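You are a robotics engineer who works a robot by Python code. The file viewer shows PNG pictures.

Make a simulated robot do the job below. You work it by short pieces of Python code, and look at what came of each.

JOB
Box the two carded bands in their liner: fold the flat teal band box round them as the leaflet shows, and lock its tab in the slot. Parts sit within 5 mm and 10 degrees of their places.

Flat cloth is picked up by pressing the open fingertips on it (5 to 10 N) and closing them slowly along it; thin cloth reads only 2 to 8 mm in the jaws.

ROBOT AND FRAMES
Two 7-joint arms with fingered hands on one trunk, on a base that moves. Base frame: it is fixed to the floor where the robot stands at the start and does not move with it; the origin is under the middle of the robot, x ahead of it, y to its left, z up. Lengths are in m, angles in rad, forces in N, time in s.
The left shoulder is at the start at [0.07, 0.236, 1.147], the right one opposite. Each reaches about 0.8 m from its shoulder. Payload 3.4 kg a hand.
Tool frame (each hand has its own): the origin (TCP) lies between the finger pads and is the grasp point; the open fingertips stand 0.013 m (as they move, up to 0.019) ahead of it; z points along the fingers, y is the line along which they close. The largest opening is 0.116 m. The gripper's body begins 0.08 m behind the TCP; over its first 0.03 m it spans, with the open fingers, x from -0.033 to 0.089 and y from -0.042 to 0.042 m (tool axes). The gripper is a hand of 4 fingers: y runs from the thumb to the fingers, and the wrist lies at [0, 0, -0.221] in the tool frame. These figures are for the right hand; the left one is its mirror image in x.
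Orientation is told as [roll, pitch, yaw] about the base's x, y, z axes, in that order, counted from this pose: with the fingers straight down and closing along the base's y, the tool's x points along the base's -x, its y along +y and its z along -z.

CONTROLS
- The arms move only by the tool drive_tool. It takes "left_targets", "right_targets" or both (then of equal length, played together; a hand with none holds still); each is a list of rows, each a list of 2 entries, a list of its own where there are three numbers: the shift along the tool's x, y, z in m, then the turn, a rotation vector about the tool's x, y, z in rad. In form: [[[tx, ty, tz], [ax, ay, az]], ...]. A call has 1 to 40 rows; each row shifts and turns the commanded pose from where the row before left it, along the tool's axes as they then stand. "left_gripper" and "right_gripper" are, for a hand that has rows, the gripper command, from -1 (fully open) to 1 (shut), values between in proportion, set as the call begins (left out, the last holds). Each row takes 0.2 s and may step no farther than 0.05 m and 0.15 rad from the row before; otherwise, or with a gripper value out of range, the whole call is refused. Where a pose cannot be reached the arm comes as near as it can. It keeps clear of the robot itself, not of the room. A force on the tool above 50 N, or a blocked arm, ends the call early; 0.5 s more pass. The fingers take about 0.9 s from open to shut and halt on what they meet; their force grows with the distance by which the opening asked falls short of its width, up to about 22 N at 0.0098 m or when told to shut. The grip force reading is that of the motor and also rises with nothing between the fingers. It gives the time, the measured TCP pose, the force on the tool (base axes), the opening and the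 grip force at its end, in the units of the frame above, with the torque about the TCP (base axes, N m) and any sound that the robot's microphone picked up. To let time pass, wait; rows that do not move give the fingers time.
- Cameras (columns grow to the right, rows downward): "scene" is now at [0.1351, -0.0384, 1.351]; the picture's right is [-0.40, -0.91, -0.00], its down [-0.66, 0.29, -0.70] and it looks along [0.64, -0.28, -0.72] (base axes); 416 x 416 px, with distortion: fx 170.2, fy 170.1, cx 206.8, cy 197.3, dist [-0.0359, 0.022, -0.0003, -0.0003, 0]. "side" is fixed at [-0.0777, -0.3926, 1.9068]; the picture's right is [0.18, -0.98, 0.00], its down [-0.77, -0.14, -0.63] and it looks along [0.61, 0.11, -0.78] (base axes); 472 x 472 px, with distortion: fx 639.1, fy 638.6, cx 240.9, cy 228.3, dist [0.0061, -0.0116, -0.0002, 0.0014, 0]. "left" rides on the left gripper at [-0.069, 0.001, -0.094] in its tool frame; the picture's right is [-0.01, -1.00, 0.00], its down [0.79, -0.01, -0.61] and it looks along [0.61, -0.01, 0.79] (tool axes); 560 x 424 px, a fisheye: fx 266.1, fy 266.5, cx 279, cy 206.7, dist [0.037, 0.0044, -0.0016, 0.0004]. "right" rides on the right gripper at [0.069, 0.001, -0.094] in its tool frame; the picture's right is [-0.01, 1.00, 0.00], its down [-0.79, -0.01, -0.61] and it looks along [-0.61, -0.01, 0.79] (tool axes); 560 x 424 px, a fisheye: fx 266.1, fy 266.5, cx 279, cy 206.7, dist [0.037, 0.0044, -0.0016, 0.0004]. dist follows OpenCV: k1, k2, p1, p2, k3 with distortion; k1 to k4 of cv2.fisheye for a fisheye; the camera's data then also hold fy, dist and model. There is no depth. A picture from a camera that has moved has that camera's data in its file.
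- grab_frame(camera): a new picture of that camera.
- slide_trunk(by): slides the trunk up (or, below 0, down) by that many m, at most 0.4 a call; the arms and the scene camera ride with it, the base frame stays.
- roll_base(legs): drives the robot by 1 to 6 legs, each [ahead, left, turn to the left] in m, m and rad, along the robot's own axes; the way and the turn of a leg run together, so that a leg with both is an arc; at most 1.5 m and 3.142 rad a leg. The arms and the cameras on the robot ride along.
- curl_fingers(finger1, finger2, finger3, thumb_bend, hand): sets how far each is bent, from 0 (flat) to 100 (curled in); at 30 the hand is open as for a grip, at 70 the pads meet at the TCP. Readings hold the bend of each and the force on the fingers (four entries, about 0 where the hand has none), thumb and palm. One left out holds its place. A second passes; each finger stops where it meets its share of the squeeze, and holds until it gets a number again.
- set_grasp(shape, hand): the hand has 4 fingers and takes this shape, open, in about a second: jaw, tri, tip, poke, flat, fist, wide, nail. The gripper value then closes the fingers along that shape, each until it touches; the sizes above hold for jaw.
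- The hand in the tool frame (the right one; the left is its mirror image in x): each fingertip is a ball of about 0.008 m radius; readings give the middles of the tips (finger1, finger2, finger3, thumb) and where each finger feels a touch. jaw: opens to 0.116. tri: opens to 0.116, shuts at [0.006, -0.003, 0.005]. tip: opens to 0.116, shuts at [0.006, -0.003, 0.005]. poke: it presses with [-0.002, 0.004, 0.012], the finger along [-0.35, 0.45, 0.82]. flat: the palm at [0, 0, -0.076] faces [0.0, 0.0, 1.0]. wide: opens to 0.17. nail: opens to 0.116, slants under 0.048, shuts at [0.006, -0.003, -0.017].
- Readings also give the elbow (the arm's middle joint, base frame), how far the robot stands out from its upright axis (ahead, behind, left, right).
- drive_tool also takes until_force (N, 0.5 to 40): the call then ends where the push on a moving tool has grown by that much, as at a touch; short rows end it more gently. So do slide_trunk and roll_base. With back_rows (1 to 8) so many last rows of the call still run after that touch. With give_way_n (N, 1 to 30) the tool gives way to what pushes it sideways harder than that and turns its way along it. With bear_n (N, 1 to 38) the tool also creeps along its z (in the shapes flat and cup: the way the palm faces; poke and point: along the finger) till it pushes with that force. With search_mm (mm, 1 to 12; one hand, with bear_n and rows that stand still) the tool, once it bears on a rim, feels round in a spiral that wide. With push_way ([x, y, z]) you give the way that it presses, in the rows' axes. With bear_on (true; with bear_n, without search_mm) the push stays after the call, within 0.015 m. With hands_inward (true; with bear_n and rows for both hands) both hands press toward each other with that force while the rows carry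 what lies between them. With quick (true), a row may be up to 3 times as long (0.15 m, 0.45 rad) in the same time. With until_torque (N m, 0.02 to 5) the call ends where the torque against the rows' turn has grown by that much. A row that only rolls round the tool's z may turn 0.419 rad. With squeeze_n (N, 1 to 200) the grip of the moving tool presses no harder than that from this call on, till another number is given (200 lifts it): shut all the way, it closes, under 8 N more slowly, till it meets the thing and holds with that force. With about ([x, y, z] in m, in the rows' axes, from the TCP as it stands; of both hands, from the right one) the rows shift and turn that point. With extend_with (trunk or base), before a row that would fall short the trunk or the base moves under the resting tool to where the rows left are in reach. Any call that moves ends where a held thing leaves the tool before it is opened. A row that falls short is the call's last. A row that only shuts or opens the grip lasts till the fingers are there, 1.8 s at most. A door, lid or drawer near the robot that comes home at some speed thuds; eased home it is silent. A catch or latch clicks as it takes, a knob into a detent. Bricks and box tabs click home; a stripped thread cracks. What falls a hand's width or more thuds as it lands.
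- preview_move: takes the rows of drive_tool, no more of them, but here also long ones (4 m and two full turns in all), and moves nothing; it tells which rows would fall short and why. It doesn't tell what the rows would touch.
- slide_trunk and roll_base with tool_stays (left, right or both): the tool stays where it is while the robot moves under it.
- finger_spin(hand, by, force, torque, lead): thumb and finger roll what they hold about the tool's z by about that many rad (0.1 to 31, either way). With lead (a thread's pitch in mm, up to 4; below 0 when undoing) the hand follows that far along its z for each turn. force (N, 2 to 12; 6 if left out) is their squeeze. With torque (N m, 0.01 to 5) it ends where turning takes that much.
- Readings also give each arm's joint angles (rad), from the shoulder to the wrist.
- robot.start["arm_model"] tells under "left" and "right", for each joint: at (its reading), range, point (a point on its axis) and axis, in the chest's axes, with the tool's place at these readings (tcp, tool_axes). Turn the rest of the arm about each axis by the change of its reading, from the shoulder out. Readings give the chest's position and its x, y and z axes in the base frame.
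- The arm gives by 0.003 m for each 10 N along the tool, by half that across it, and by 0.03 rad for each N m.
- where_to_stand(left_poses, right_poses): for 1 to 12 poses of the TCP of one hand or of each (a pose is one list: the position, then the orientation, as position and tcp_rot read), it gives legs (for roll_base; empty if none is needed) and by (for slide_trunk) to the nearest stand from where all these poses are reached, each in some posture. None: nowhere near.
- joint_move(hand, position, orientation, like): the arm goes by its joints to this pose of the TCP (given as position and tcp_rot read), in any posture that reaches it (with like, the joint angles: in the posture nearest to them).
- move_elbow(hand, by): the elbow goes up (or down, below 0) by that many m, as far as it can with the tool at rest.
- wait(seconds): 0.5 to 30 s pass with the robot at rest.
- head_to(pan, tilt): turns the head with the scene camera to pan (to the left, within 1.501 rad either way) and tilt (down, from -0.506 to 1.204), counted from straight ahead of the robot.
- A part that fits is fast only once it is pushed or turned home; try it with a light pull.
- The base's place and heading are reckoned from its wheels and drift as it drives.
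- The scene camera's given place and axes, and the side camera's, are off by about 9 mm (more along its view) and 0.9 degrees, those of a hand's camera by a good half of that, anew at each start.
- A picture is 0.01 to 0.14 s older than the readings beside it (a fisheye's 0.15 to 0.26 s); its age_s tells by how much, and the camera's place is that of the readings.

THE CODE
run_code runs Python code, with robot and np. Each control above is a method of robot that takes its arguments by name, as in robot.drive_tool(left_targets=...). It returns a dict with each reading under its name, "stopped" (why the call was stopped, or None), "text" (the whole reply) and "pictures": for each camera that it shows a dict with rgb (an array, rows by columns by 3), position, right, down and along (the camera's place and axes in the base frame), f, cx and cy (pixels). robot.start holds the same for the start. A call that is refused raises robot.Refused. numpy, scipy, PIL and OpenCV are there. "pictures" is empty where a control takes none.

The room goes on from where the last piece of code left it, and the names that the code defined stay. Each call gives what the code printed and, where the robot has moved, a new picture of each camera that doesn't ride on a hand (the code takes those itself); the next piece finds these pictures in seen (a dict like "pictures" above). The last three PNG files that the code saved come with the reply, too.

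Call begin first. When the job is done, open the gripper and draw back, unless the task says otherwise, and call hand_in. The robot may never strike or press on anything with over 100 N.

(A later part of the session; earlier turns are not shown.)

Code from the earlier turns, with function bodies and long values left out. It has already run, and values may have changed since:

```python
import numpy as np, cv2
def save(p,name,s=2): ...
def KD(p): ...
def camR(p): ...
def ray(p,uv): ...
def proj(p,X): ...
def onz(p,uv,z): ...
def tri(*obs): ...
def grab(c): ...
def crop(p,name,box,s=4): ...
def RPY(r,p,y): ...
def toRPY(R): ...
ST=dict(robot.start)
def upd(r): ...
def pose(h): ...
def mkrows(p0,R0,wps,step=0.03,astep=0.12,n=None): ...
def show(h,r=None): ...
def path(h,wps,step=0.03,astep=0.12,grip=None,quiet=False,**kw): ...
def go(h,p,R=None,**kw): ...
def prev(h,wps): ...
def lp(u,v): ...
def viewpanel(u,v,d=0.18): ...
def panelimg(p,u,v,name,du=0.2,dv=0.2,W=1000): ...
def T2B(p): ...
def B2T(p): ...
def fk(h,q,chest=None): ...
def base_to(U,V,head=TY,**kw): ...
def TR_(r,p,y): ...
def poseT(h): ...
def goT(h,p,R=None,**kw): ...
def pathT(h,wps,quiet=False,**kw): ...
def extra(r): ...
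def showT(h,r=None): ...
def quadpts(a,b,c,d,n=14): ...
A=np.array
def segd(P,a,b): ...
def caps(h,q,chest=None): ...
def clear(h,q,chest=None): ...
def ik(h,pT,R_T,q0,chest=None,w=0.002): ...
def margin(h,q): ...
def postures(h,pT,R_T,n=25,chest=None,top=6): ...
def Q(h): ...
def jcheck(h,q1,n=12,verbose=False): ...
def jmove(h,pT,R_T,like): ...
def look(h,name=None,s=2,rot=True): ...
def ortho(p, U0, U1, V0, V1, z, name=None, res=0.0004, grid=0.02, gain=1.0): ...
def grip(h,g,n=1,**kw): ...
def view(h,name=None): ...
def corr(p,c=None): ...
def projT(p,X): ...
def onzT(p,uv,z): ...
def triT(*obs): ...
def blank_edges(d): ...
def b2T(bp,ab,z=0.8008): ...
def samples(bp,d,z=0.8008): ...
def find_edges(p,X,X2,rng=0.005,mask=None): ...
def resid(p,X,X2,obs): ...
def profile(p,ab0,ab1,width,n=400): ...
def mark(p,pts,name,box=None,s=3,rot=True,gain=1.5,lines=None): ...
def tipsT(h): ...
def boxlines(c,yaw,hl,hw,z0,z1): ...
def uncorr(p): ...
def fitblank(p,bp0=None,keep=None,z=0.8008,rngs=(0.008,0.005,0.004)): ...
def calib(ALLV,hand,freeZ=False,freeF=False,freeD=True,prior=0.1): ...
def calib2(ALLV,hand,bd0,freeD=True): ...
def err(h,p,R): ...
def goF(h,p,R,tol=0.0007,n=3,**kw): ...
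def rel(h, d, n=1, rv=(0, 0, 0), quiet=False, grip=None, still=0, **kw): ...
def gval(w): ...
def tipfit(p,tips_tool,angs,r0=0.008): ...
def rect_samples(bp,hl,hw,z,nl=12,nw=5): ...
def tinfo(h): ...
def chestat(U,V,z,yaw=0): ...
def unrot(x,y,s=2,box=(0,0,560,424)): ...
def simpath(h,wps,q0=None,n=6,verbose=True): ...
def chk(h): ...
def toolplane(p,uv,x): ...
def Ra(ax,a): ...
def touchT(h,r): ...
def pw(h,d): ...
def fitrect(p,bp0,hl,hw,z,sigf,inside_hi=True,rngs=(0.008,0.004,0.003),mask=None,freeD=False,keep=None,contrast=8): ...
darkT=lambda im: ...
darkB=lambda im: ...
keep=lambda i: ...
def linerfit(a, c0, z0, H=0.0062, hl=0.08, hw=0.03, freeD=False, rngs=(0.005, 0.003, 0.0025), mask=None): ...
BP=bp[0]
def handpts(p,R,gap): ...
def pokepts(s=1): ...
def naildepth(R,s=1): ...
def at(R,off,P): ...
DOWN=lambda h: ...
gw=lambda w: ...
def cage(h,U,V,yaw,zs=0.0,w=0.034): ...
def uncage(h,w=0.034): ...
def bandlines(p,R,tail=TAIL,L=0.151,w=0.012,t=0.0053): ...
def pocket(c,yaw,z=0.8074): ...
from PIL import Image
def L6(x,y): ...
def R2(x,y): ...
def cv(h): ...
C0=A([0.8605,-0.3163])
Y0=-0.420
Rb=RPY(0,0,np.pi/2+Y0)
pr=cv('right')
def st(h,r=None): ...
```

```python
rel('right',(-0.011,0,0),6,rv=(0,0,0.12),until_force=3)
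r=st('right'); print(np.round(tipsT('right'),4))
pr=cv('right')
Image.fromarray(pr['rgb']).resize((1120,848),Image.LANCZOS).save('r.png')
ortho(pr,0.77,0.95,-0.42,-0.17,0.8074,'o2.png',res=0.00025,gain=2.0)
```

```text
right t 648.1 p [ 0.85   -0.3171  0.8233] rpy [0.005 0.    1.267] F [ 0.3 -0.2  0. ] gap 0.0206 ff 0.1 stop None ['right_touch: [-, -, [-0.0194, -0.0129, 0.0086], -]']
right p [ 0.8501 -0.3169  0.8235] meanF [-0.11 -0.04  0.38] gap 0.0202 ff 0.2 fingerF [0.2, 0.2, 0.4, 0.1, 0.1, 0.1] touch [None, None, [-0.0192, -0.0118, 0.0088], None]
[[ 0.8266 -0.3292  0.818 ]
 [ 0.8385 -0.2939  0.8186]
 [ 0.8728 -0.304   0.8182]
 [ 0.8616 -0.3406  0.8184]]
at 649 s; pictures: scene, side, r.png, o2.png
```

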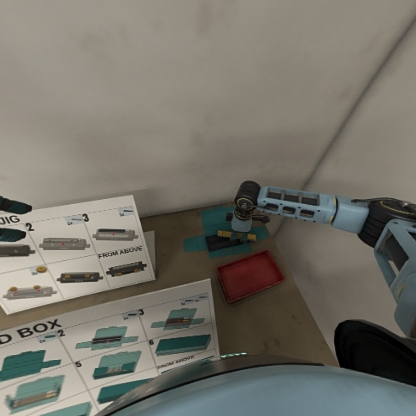

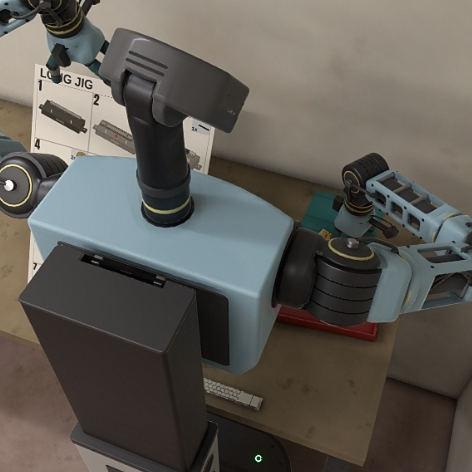

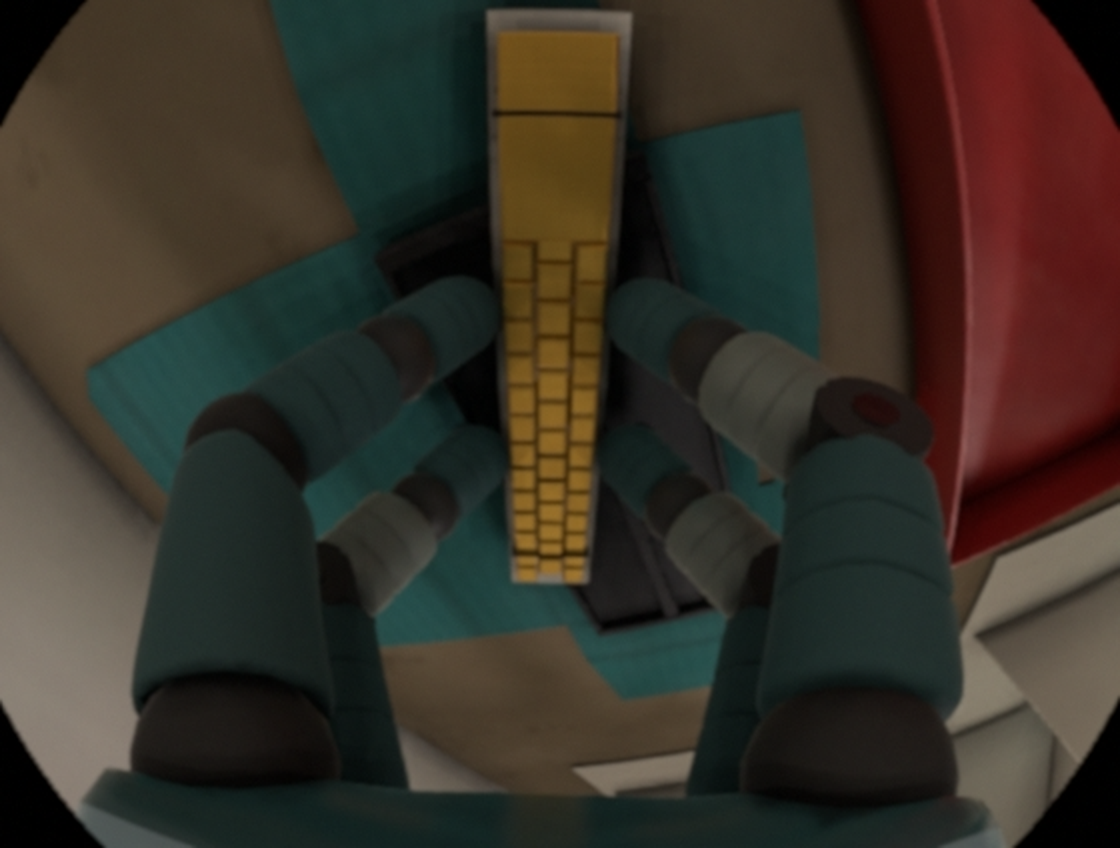

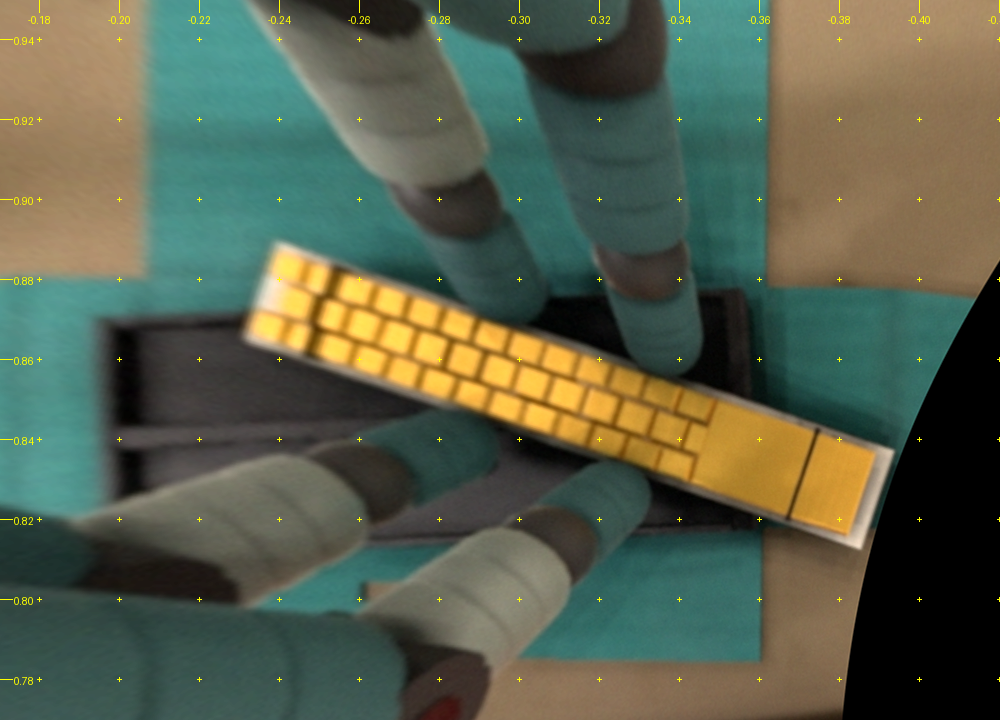

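```python
rel('right',(-0.012,0.005,0.0005),8,rv=(0,0,0.21),until_force=3)
r=st('right'); print(np.round(tipsT('right'),4))
pr=cv('right')
Image.fromarray(pr['rgb']).resize((1120,848),Image.LANCZOS).save('r.png')
ortho(pr,0.77,0.95,-0.42,-0.17,0.8074,'o2.png',res=0.00025,gain=2.0)
```

```text
right t 651.4 p [ 0.8388 -0.3117  0.8238] rpy [0.003 0.001 1.48 ] F [-0.5 -1.   0.4] gap 0.0202 ff 0.0 stop None ['right_touch: [-, -, [-0.0189, -0.0138, 0.0088], -]']
right p [ 0.8388 -0.3117  0.8238] meanF [0.66 0.22 0.58] gap 0.0199 ff 0.0 fingerF [0.2, 0.0, 0.5, 0.1, 0.1, 0.0] touch [None, None, [-0.0185, -0.0132, 0.0095], None]
[[ 0.8184 -0.3287  0.8183]
 [ 0.8225 -0.2916  0.8188]
 [ 0.8596 -0.2945  0.819 ]
 [ 0.8551 -0.3325  0.8188]]
at 652 s; pictures: scene, side, r.png, o2.png
```

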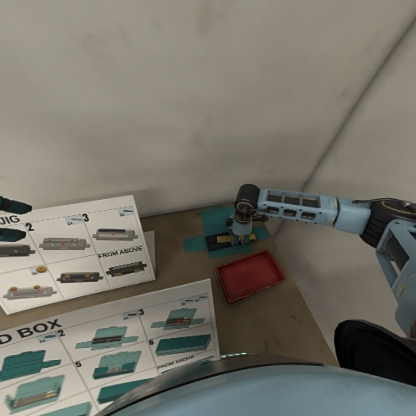

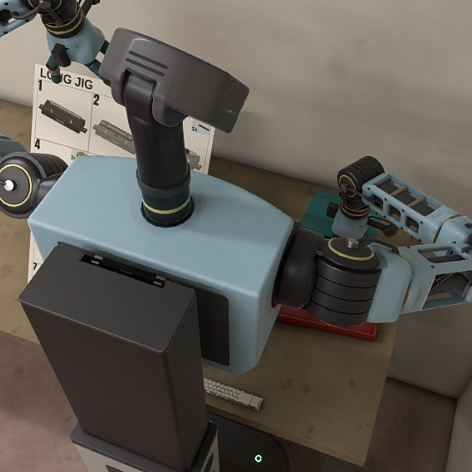

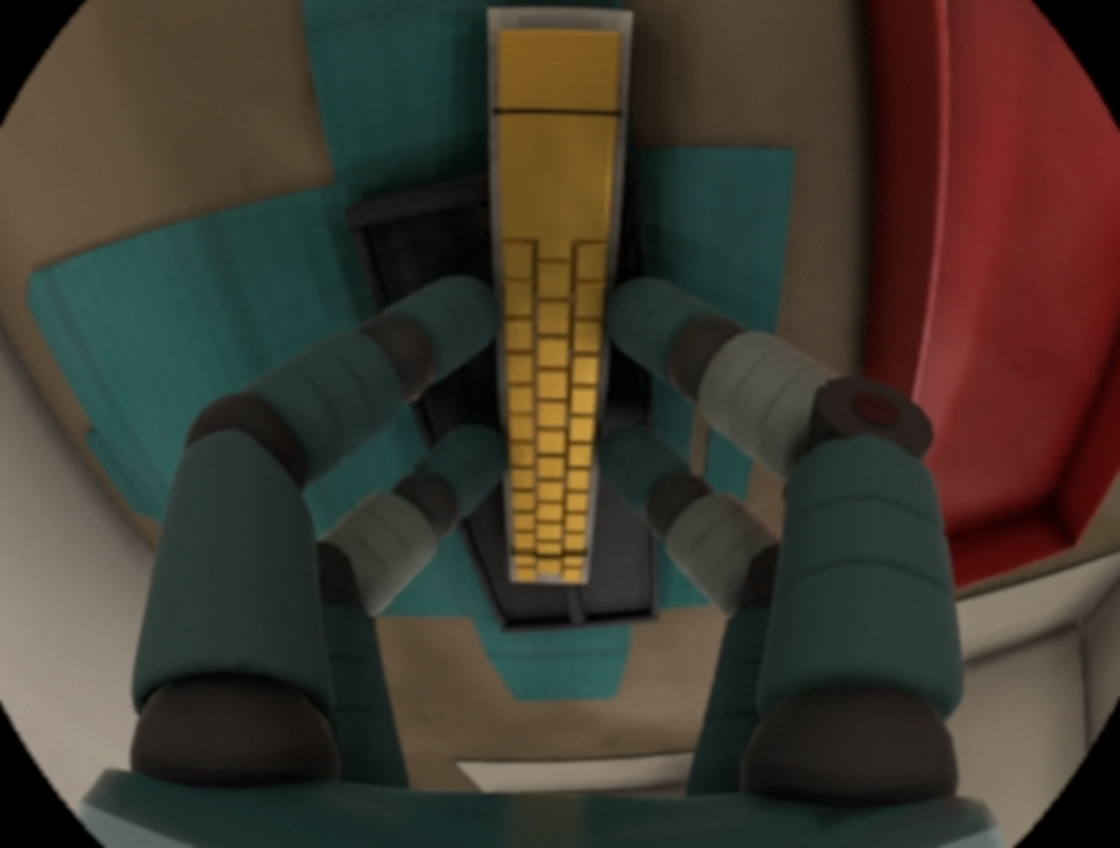

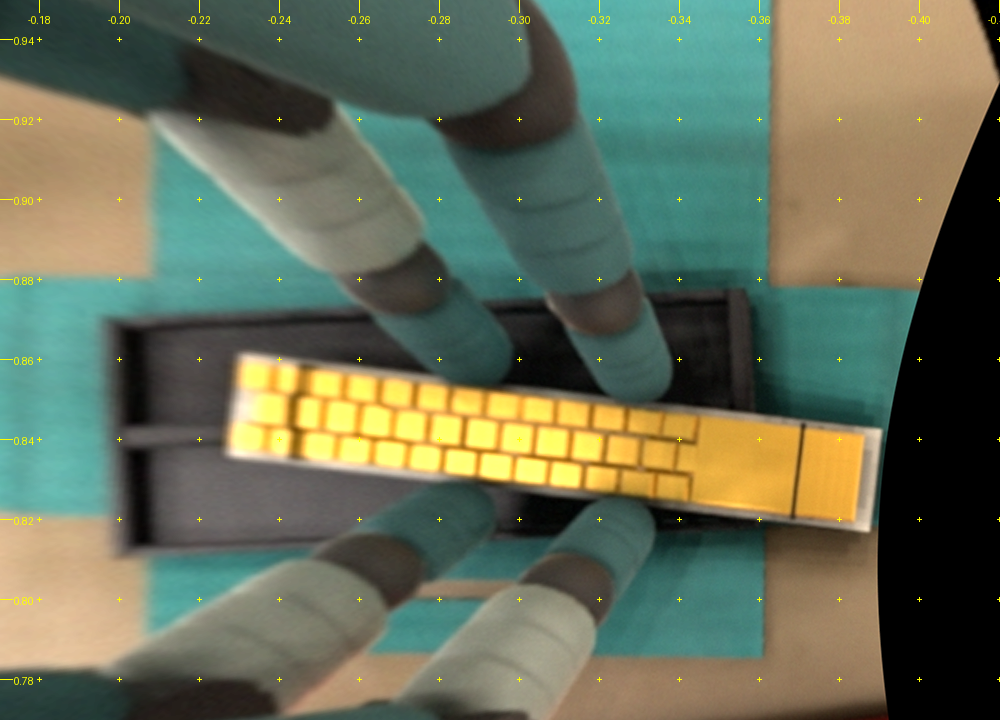

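```python
rel('right',(-0.007,0.006,0.0),8,rv=(0,0,0.135),until_force=3)
r=st('right'); print(np.round(tipsT('right'),4))
pr=cv('right')
Image.fromarray(pr['rgb']).resize((1120,848),Image.LANCZOS).save('r.png')
ortho(pr,0.77,0.95,-0.42,-0.17,0.8074,'o2.png',res=0.00025,gain=2.0)
```

```text
right t 654.4 p [ 0.8311 -0.3074  0.8252] rpy [ 0.003 -0.003  1.61 ] F [0.5 0.1 0.4] gap 0.02 ff 0.0 stop None ['right_touch: [-, -, [-0.0186, -0.0131, 0.0096], -]']
right p [ 0.8312 -0.3073  0.825 ] meanF [ 0.38 -0.31  0.23] gap 0.02 ff 0.0 fingerF [0.0, 0.0, 0.4, 0.1, 0.1, 0.0] touch [None, None, [-0.0187, -0.0127, 0.0091], None]
[[ 0.8132 -0.3268  0.8194]
 [ 0.8124 -0.2895  0.8201]
 [ 0.8492 -0.2872  0.8202]
 [ 0.85   -0.3258  0.8198]]
at 655 s; pictures: scene, side, r.png, o2.png
```

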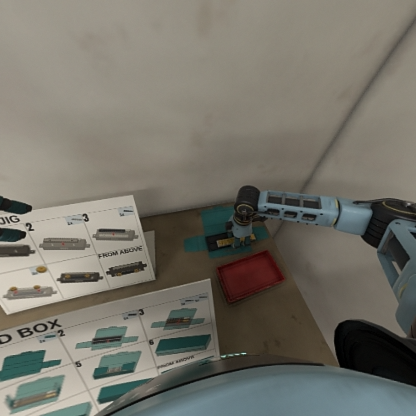

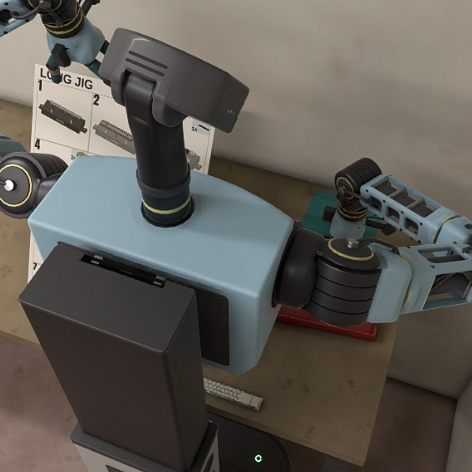

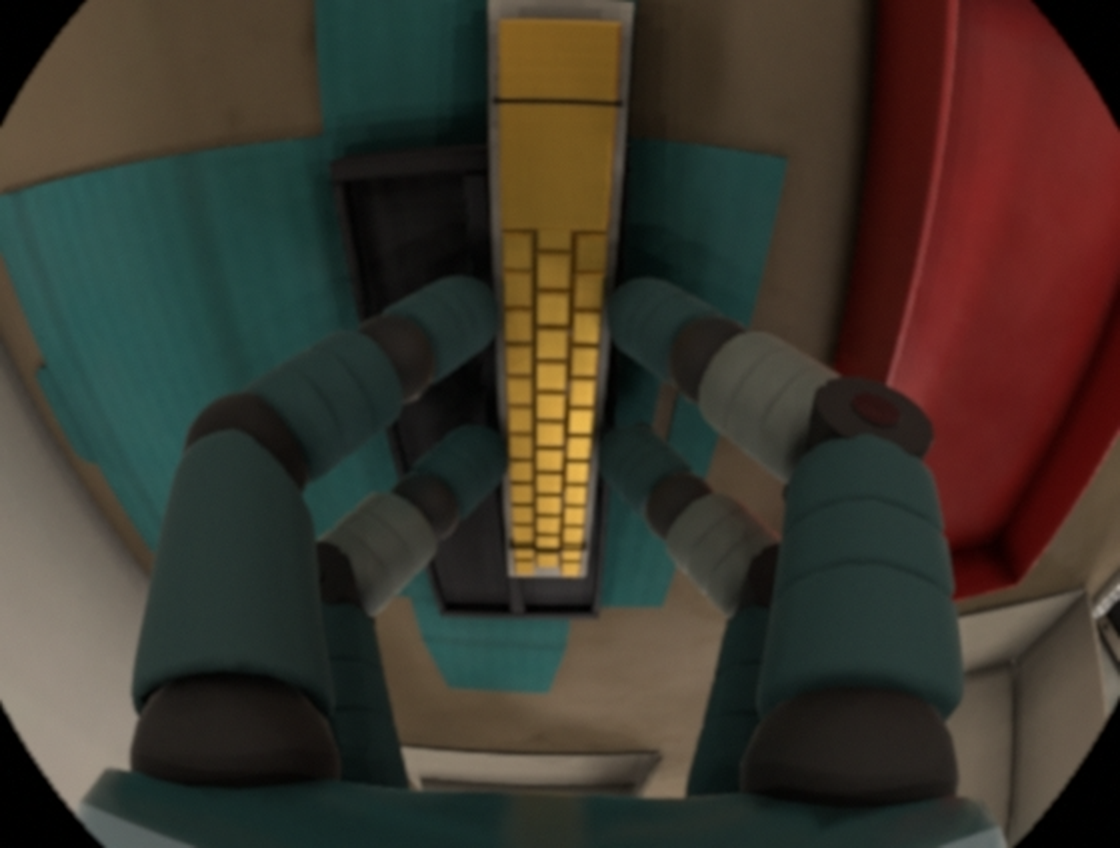

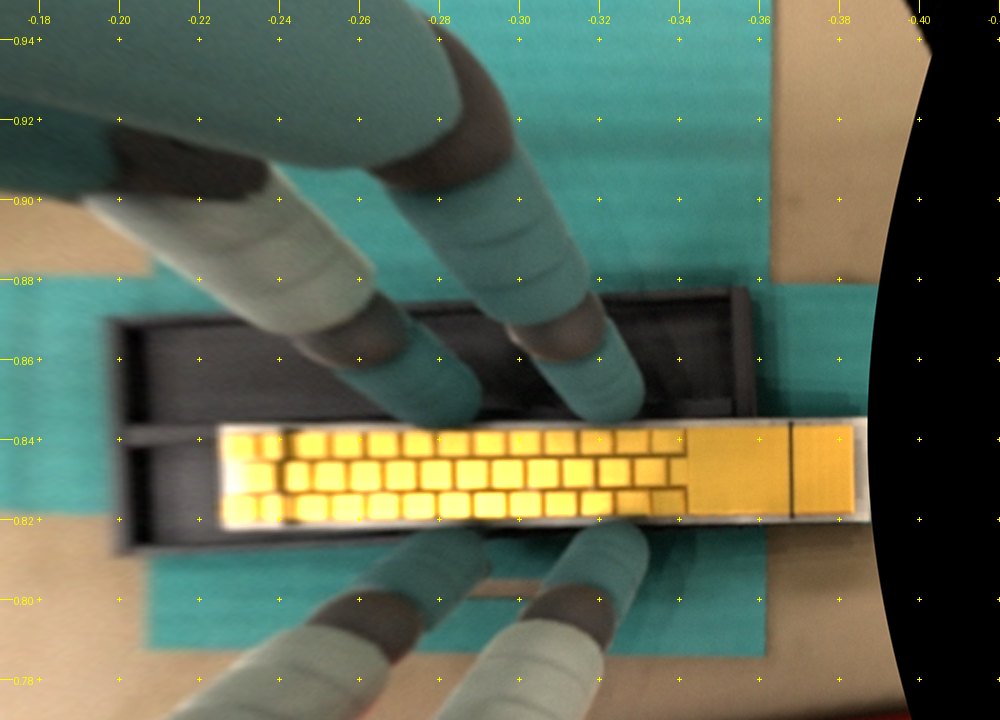

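```python
rel('right',(-0.0013,0.003,-0.0007),5,rv=(0,0,0.034),until_force=3)
r=st('right'); print(np.round(tipsT('right'),4))
pr=cv('right')
Image.fromarray(pr['rgb']).resize((1120,848),Image.LANCZOS).save('r.png')
ortho(pr,0.77,0.95,-0.42,-0.17,0.8074,'o2.png',res=0.00025,gain=2.0)
```

```text
right t 656.9 p [ 0.8269 -0.3024  0.8242] rpy [-0.001 -0.001  1.647] F [-1.3  0.2 -0.8] gap 0.02 ff 0.1 stop None []
right p [ 0.8271 -0.3024  0.8239] meanF [-0.31 -0.07 -0.59] gap 0.02 ff 0.0 fingerF [0.0, 0.0, 0.0, 0.0, 0.0, 0.0] touch None
[[ 0.8099 -0.3225  0.8183]
 [ 0.8077 -0.2853  0.8189]
 [ 0.8444 -0.2816  0.8191]
 [ 0.8466 -0.3201  0.8189]]
at 658 s; pictures: scene, side, r.png, o2.png
```

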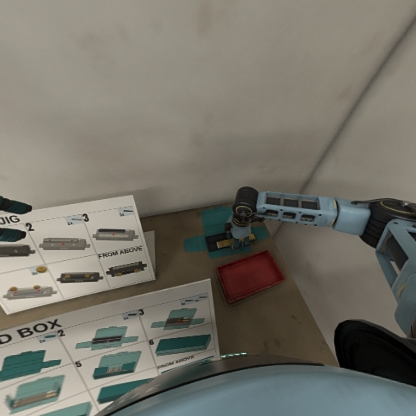

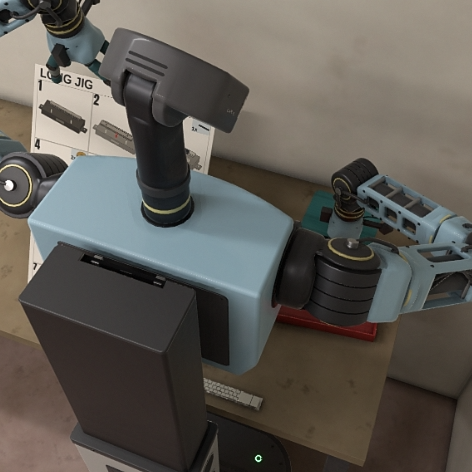

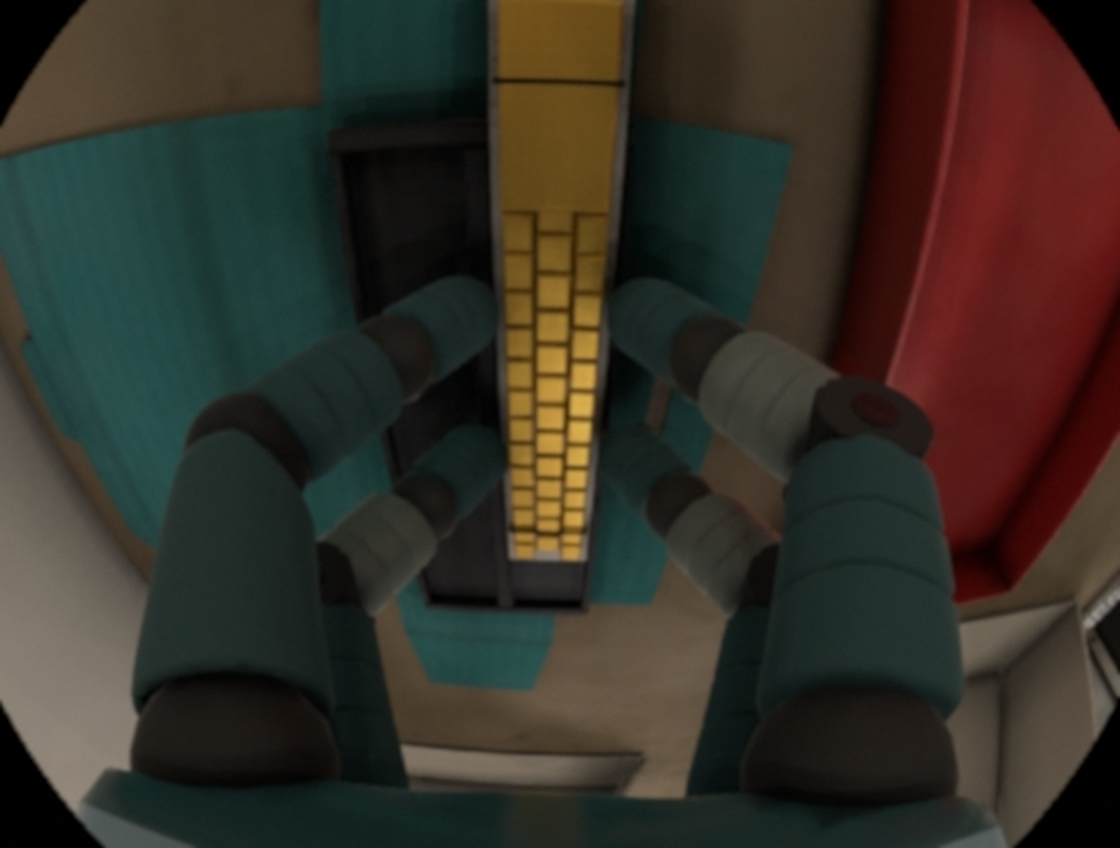

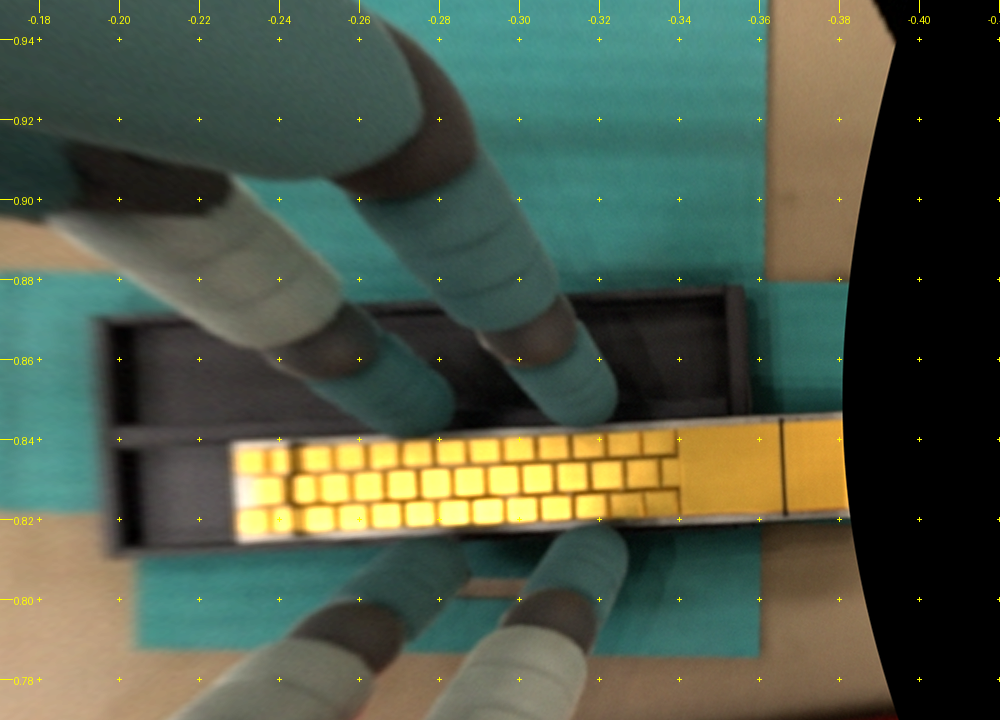

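```python
grip('right',gval(0.032),2,squeeze_n=200)
rel('right',(0,0,0.025),3)
goT('right',A([0.835,-0.335,0.862]),RPY(0,0,np.pi/2+0.04),grip=-0.6)
r=st('right')
pr=cv('right')
Image.fromarray(pr['rgb']).resize((1120,848),Image.LANCZOS).save('r.png')
ortho(pr,0.79,0.90,-0.42,-0.17,0.8074,'o2.png',res=0.00022,gain=2.0)
ortho(pr,0.79,0.90,-0.42,-0.17,0.814,'o.png',res=0.00022,gain=1.3)
```

```text
right t 658.7 p [ 0.8271 -0.3024  0.824 ] rpy [-0.001 -0.001  1.647] F [-0.1 -0.1  0.5] gap 0.0317 ff 0.0 stop None ['left_mean force: [-0.02, 0.07, 0.28]', 'right_mean force: [0.3, 0.23, -0.07]']
right t 659.9 p [ 0.8307 -0.3036  0.8501] rpy [-0.001 -0.001  1.647] F [-0.3 -0.2  0.4] gap 0.0315 ff 0.0 stop None []
right t 660.9 p [ 0.8354 -0.3362  0.8623] rpy [ 0.001 -0.004  1.613] F [-0.1  0.7  0.3] gap 0.0932 ff 0.1 stop None []
right p [ 0.8355 -0.3361  0.8624] meanF [ 0.16 -0.1   0.03] gap 0.0932 ff 0.0 fingerF [0.1, 0.0, 0.1, 0.0, 0.1, 0.1] touch None
at 662 s; pictures: scene, side, r.png, o2.png, o.png
```

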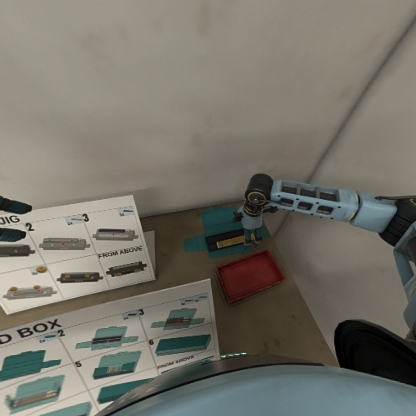

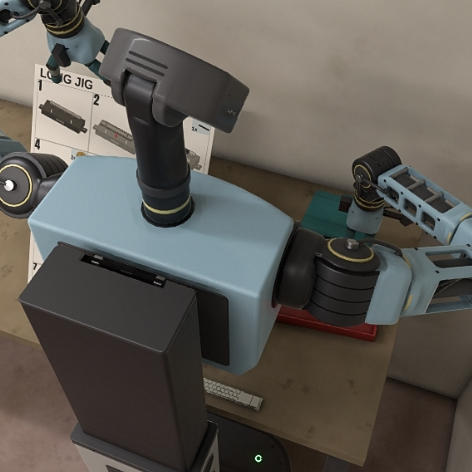

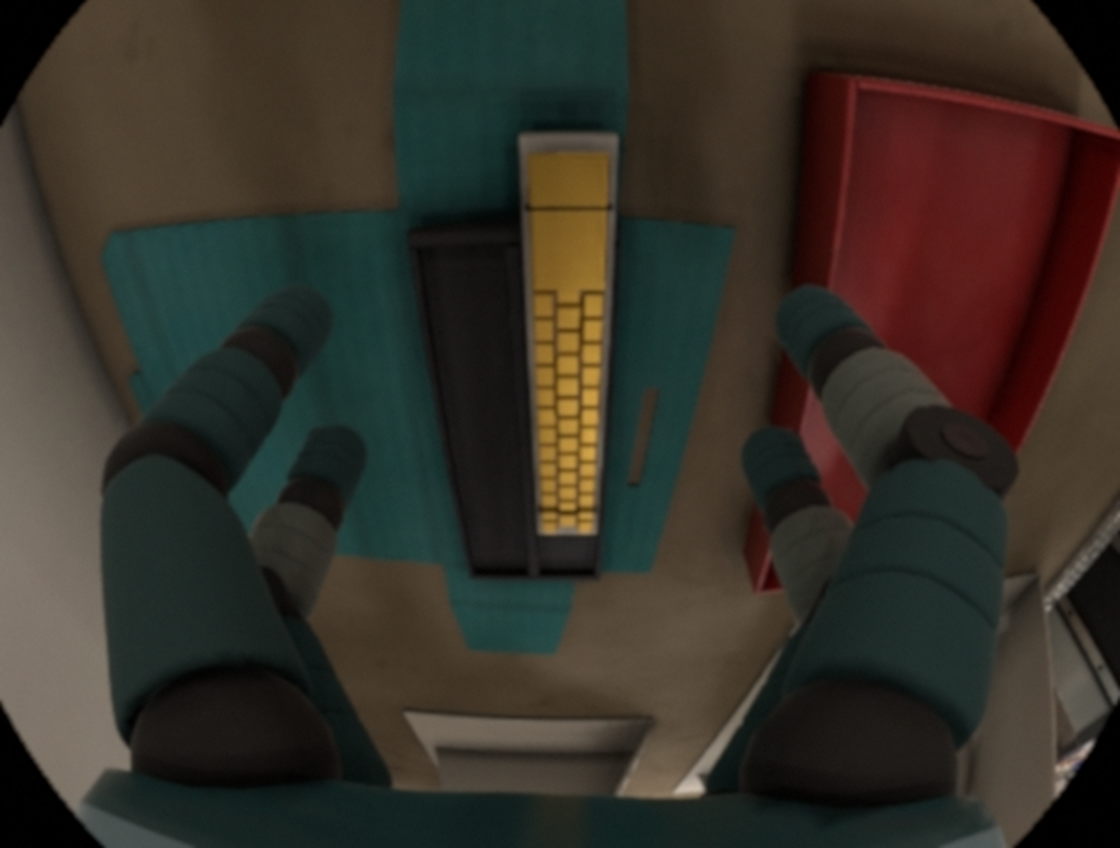

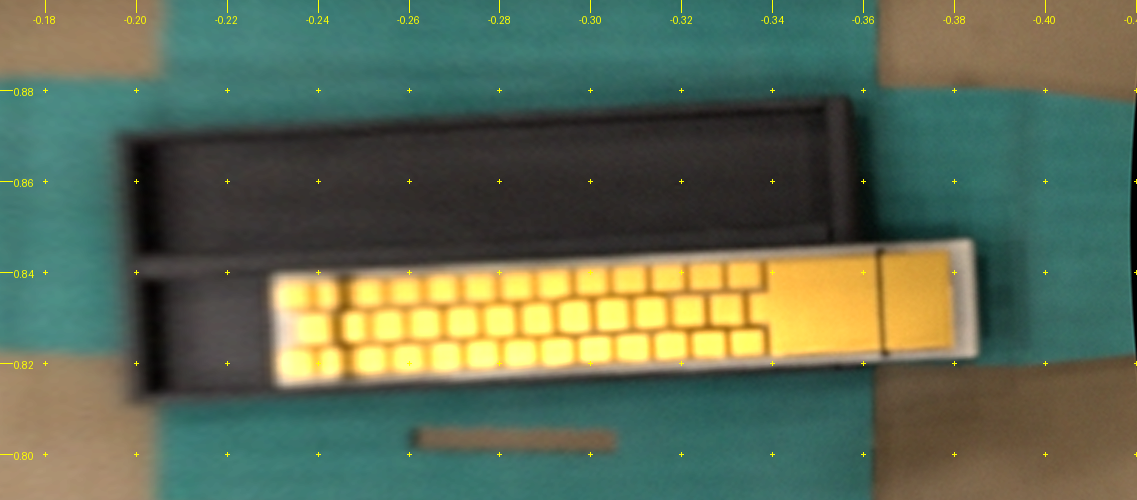

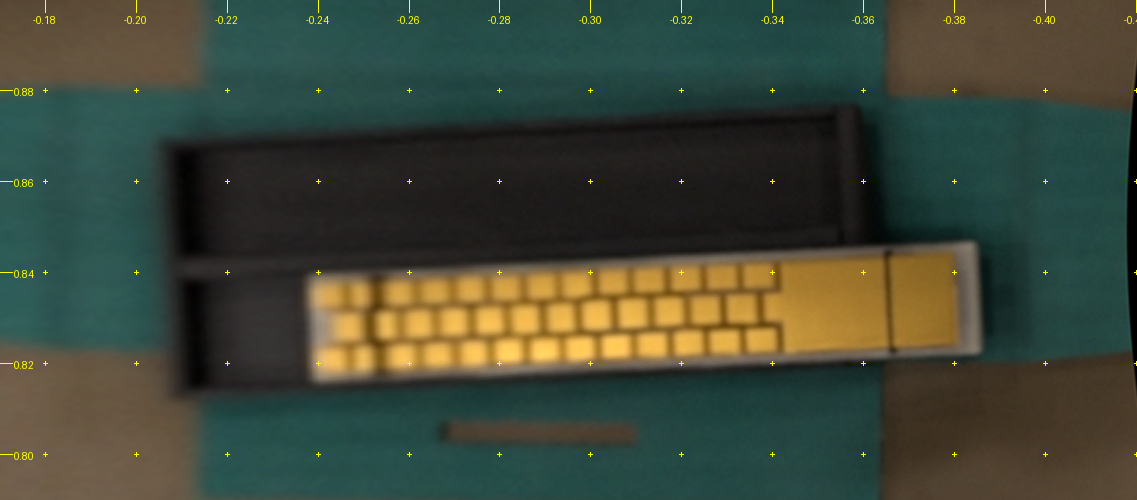

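```python
Rp=RPY(0,0,np.pi/2+0.047)
goT('right',A([0.836,-0.418,0.85]),Rp,grip=gval(0.003))
grip('right',gval(0.003),6)
goF('right',A([0.836,-0.418,0.8215]),Rp,step=0.004,until_force=3)
print(np.round(tipsT('right'),4))
goT('right',A([0.8348,-0.392,0.8215]),Rp,step=0.003,until_force=3)
r=st('right'); print(np.round(tipsT('right'),4))
pr=cv('right')
Image.fromarray(pr['rgb']).resize((1120,848),Image.LANCZOS).save('r.png')
ortho(pr,0.79,0.90,-0.42,-0.17,0.8074,'o2.png',res=0.00022,gain=2.0)
```

```text
right t 663.0 p [ 0.835 -0.419  0.851] rpy [0.004 0.003 1.614] F [-0.4 -0.5 -0.5] gap 0.067 ff 0.1 stop None []
right t 664.9 p [ 0.835  -0.4189  0.851 ] rpy [0.003 0.004 1.614] F [-0.2  0.4  0.2] gap 0.011 ff 0.0 stop None ['left_mean force: [-0.05, -0.06, 0.15]', 'right_mean force: [0.11, 0.06, -0.09]']
right t 668.8 p [ 0.8364 -0.4176  0.8215] rpy [0.001 0.003 1.62 ] F [ 0.5  1.2 -0.1] gap 0.0032 ff 0.1 stop None []
[[ 0.8272 -0.4372  0.8159]
 [ 0.8259 -0.3998  0.816 ]
 [ 0.8455 -0.3983  0.8162]
 [ 0.8476 -0.435   0.8158]]
right t 671.1 p [ 0.8348 -0.3914  0.8213] rpy [0.003 0.003 1.62 ] F [-0.1 -0.9  0.5] gap 0.0032 ff 0.2 stop None []
right p [ 0.8345 -0.3911  0.8217] meanF [ 0.17 -0.32  0.18] gap 0.0032 ff 0.0 fingerF [0.0, 0.0, 0.1, 0.0, 0.0, 0.0] touch None
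[[ 0.8253 -0.4107  0.8161]
 [ 0.824  -0.3733  0.8162]
 [ 0.8436 -0.3718  0.8164]
 [ 0.8457 -0.4085  0.816 ]]
at 672 s; pictures: scene, side, r.png, o2.png
```

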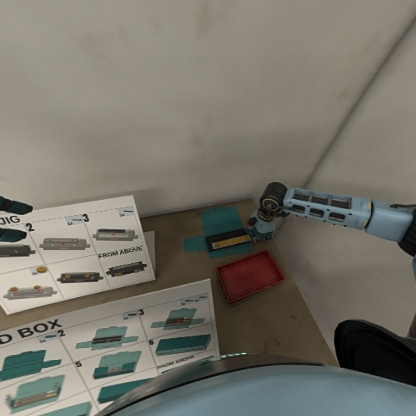

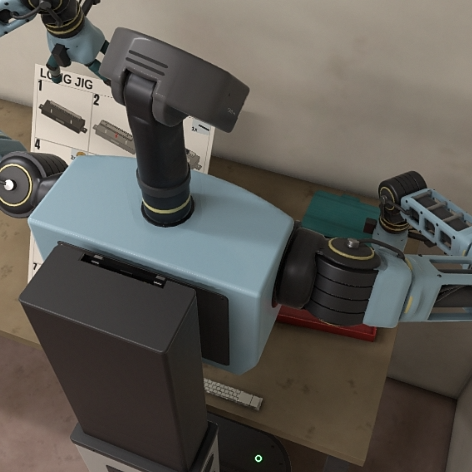

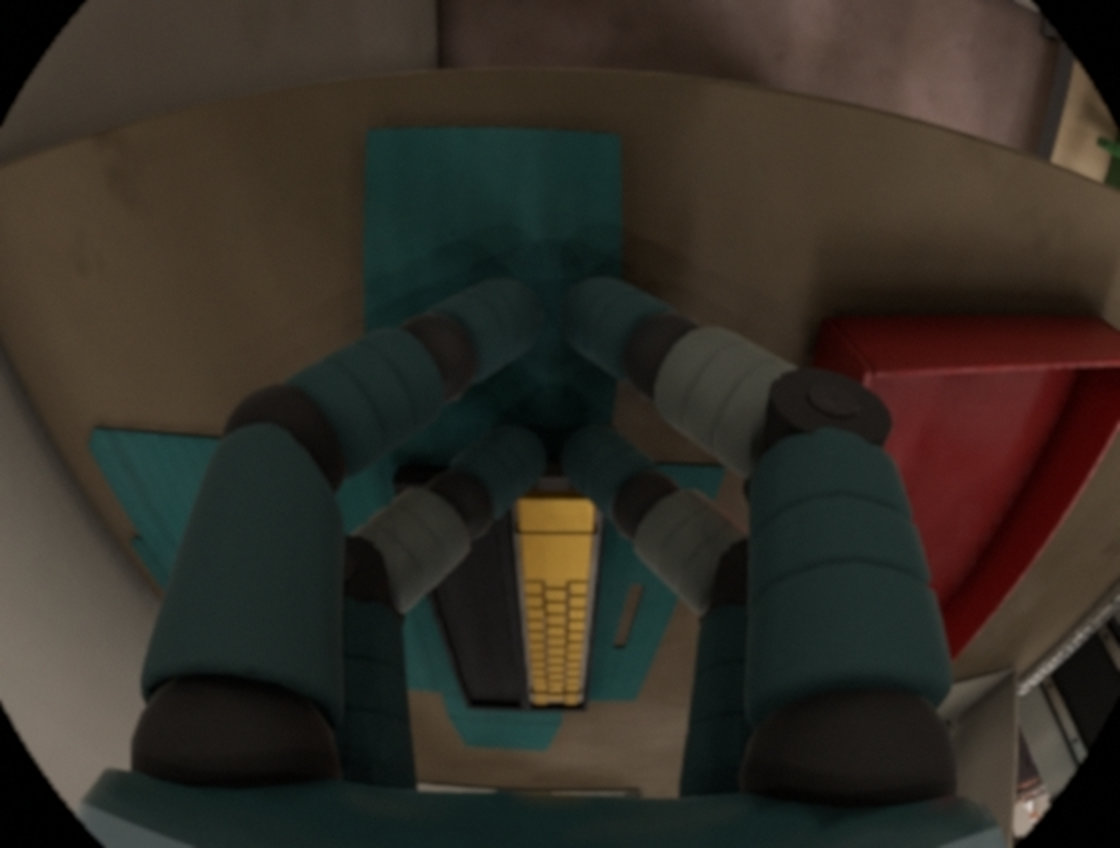

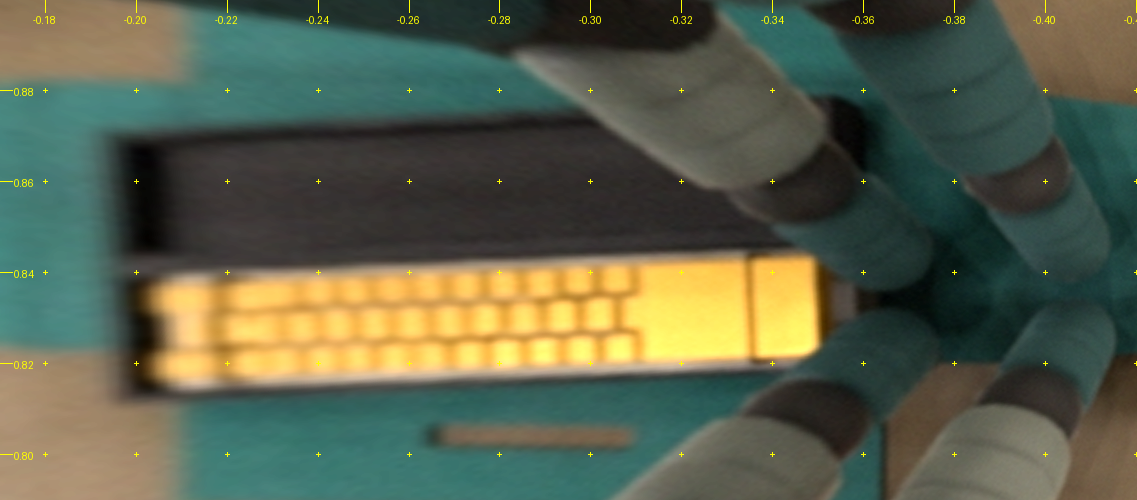

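```python
goT('right',A([0.8345,-0.3925,0.824]),Rp,step=0.002,until_force=3)
print(np.round(tipsT('right'),4))
goT('right',A([0.834,-0.379,0.824]),Rp,step=0.002,until_force=2.5)
r=st('right'); print(np.round(tipsT('right'),4))
pr=cv('right')
Image.fromarray(pr['rgb']).resize((1120,848),Image.LANCZOS).save('r.png')
ortho(pr,0.79,0.90,-0.42,-0.17,0.8074,'o2.png',res=0.00022,gain=2.0)
```

```text
right t 672.9 p [ 0.8352 -0.393   0.8227] rpy [-0.009 -0.004  1.622] F [ 0.5 -1.  -0.9] gap 0.0032 ff 0.1 stop None []
[[ 0.826  -0.4126  0.8168]
 [ 0.8247 -0.3752  0.8172]
 [ 0.8443 -0.3736  0.8177]
 [ 0.8465 -0.4103  0.817 ]]
right t 675.0 p [ 0.8341 -0.3795  0.8247] rpy [0.002 0.005 1.609] F [ 0.6 -0.7  0.5] gap 0.0032 ff 0.1 stop None []
right p [ 0.8339 -0.3795  0.8248] meanF [-0.01  0.07  0.04] gap 0.0032 ff 0.0 fingerF [0.0, 0.0, 0.1, 0.0, 0.0, 0.1] touch None
[[ 0.8244 -0.399   0.8192]
 [ 0.8236 -0.3616  0.8192]
 [ 0.8432 -0.3603  0.8195]
 [ 0.8449 -0.3971  0.8192]]
at 676 s; pictures: scene, side, r.png, o2.png
```

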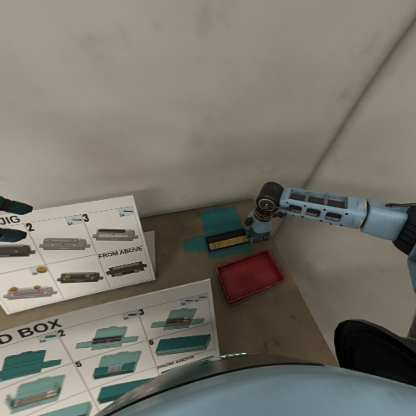

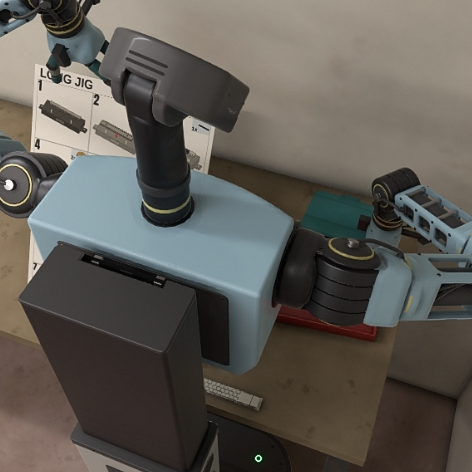

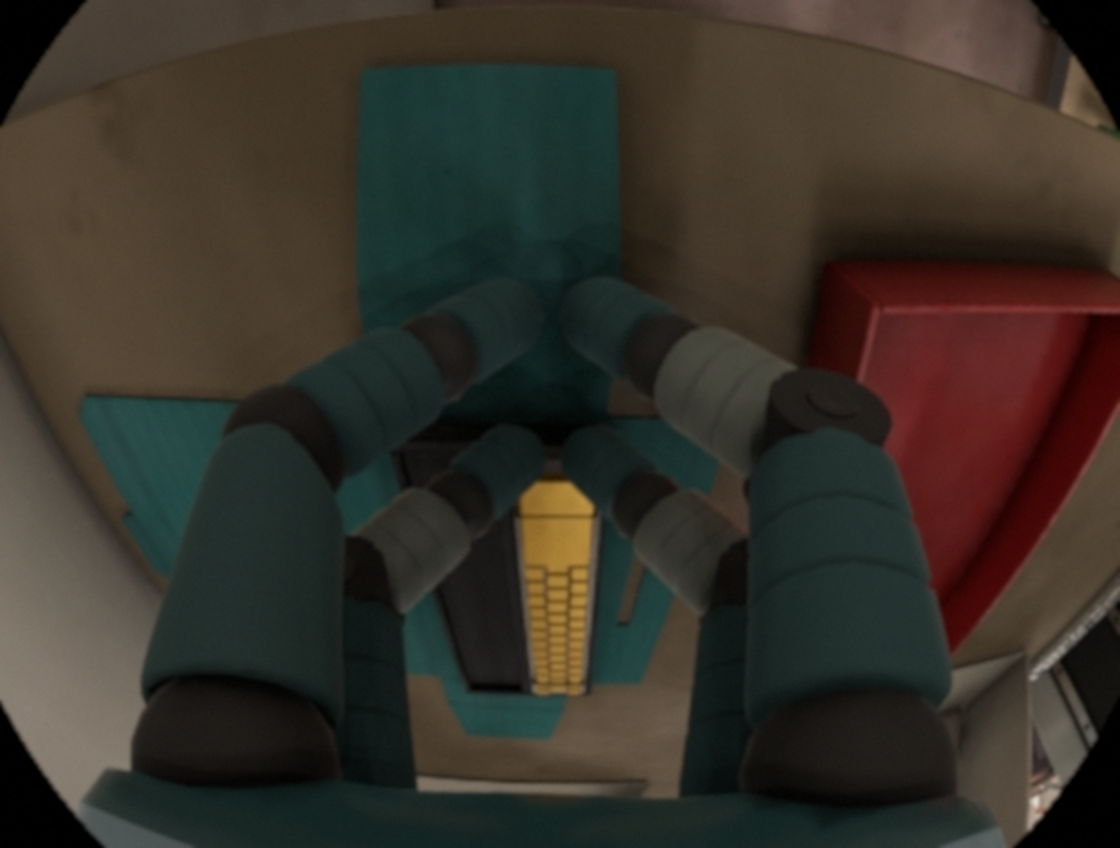

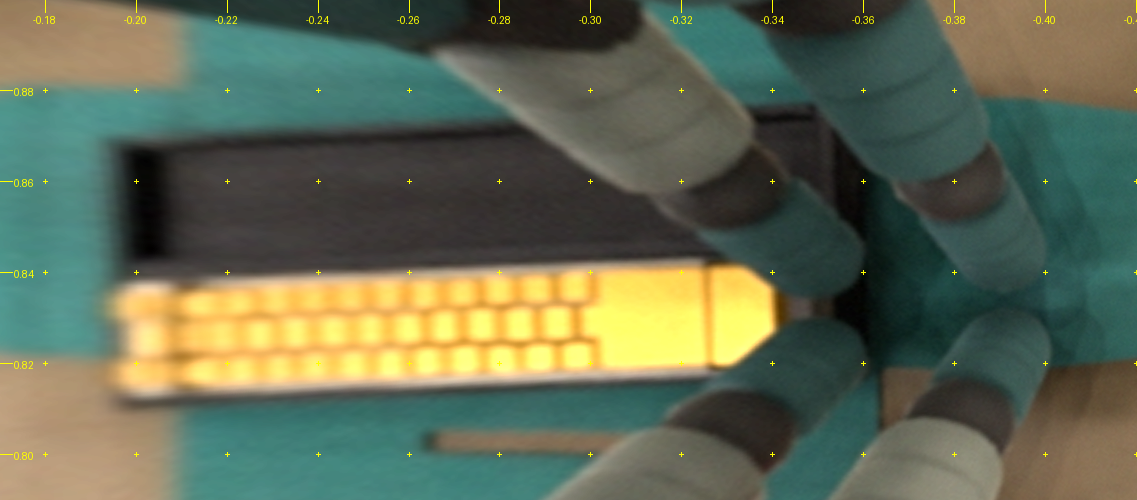

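```python
rel('right',(-0.0002,0.003,-0.0007),3,until_force=2.5)
r=st('right'); print(np.round(tipsT('right'),4))
pr=cv('right')
ortho(pr,0.79,0.90,-0.42,-0.17,0.8074,'o2.png',res=0.00022,gain=2.0)
rel('right',(0,-0.006,0.004),2)
goT('right',A([0.84,-0.375,0.86]),Rp,grip=-0.5)
r=st('right')
pr=cv('right')
Image.fromarray(pr['rgb']).resize((1120,848),Image.LANCZOS).save('r.png')
ortho(pr,0.79,0.90,-0.42,-0.17,0.8074,'o.png',res=0.00022,gain=2.0)
```

```text
right t 677.0 p [ 0.8321 -0.3758  0.8251] rpy [0.002 0.007 1.609] F [-0.   0.1 -0.1] gap 0.0032 ff 0.1 stop None []
right p [ 0.832  -0.3757  0.8251] meanF [ 0.19  0.08 -0.09] gap 0.0032 ff 0.0 fingerF [0.1, 0.0, 0.0, 0.0, 0.1, 0.0] touch None
[[ 0.8225 -0.3952  0.8195]
 [ 0.8217 -0.3578  0.8195]
 [ 0.8412 -0.3565  0.8198]
 [ 0.843  -0.3932  0.8195]]
right t 679.0 p [ 0.8336 -0.3823  0.8296] rpy [0.002 0.005 1.61 ] F [-0.1  0.8  0.5] gap 0.0032 ff 0.2 stop None []
right t 679.9 p [ 0.8374 -0.3746  0.8597] rpy [ 0.003 -0.004  1.62 ] F [-0.1 -0.2  0.1] gap 0.0877 ff 0.1 stop None []
right p [ 0.8374 -0.3747  0.8598] meanF [ 0.16 -0.03  0.16] gap 0.0882 ff 0.1 fingerF [0.0, 0.0, 0.1, 0.0, 0.0, 0.0] touch None
at 681 s; pictures: scene, side, o2.png, r.png, o.png
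```

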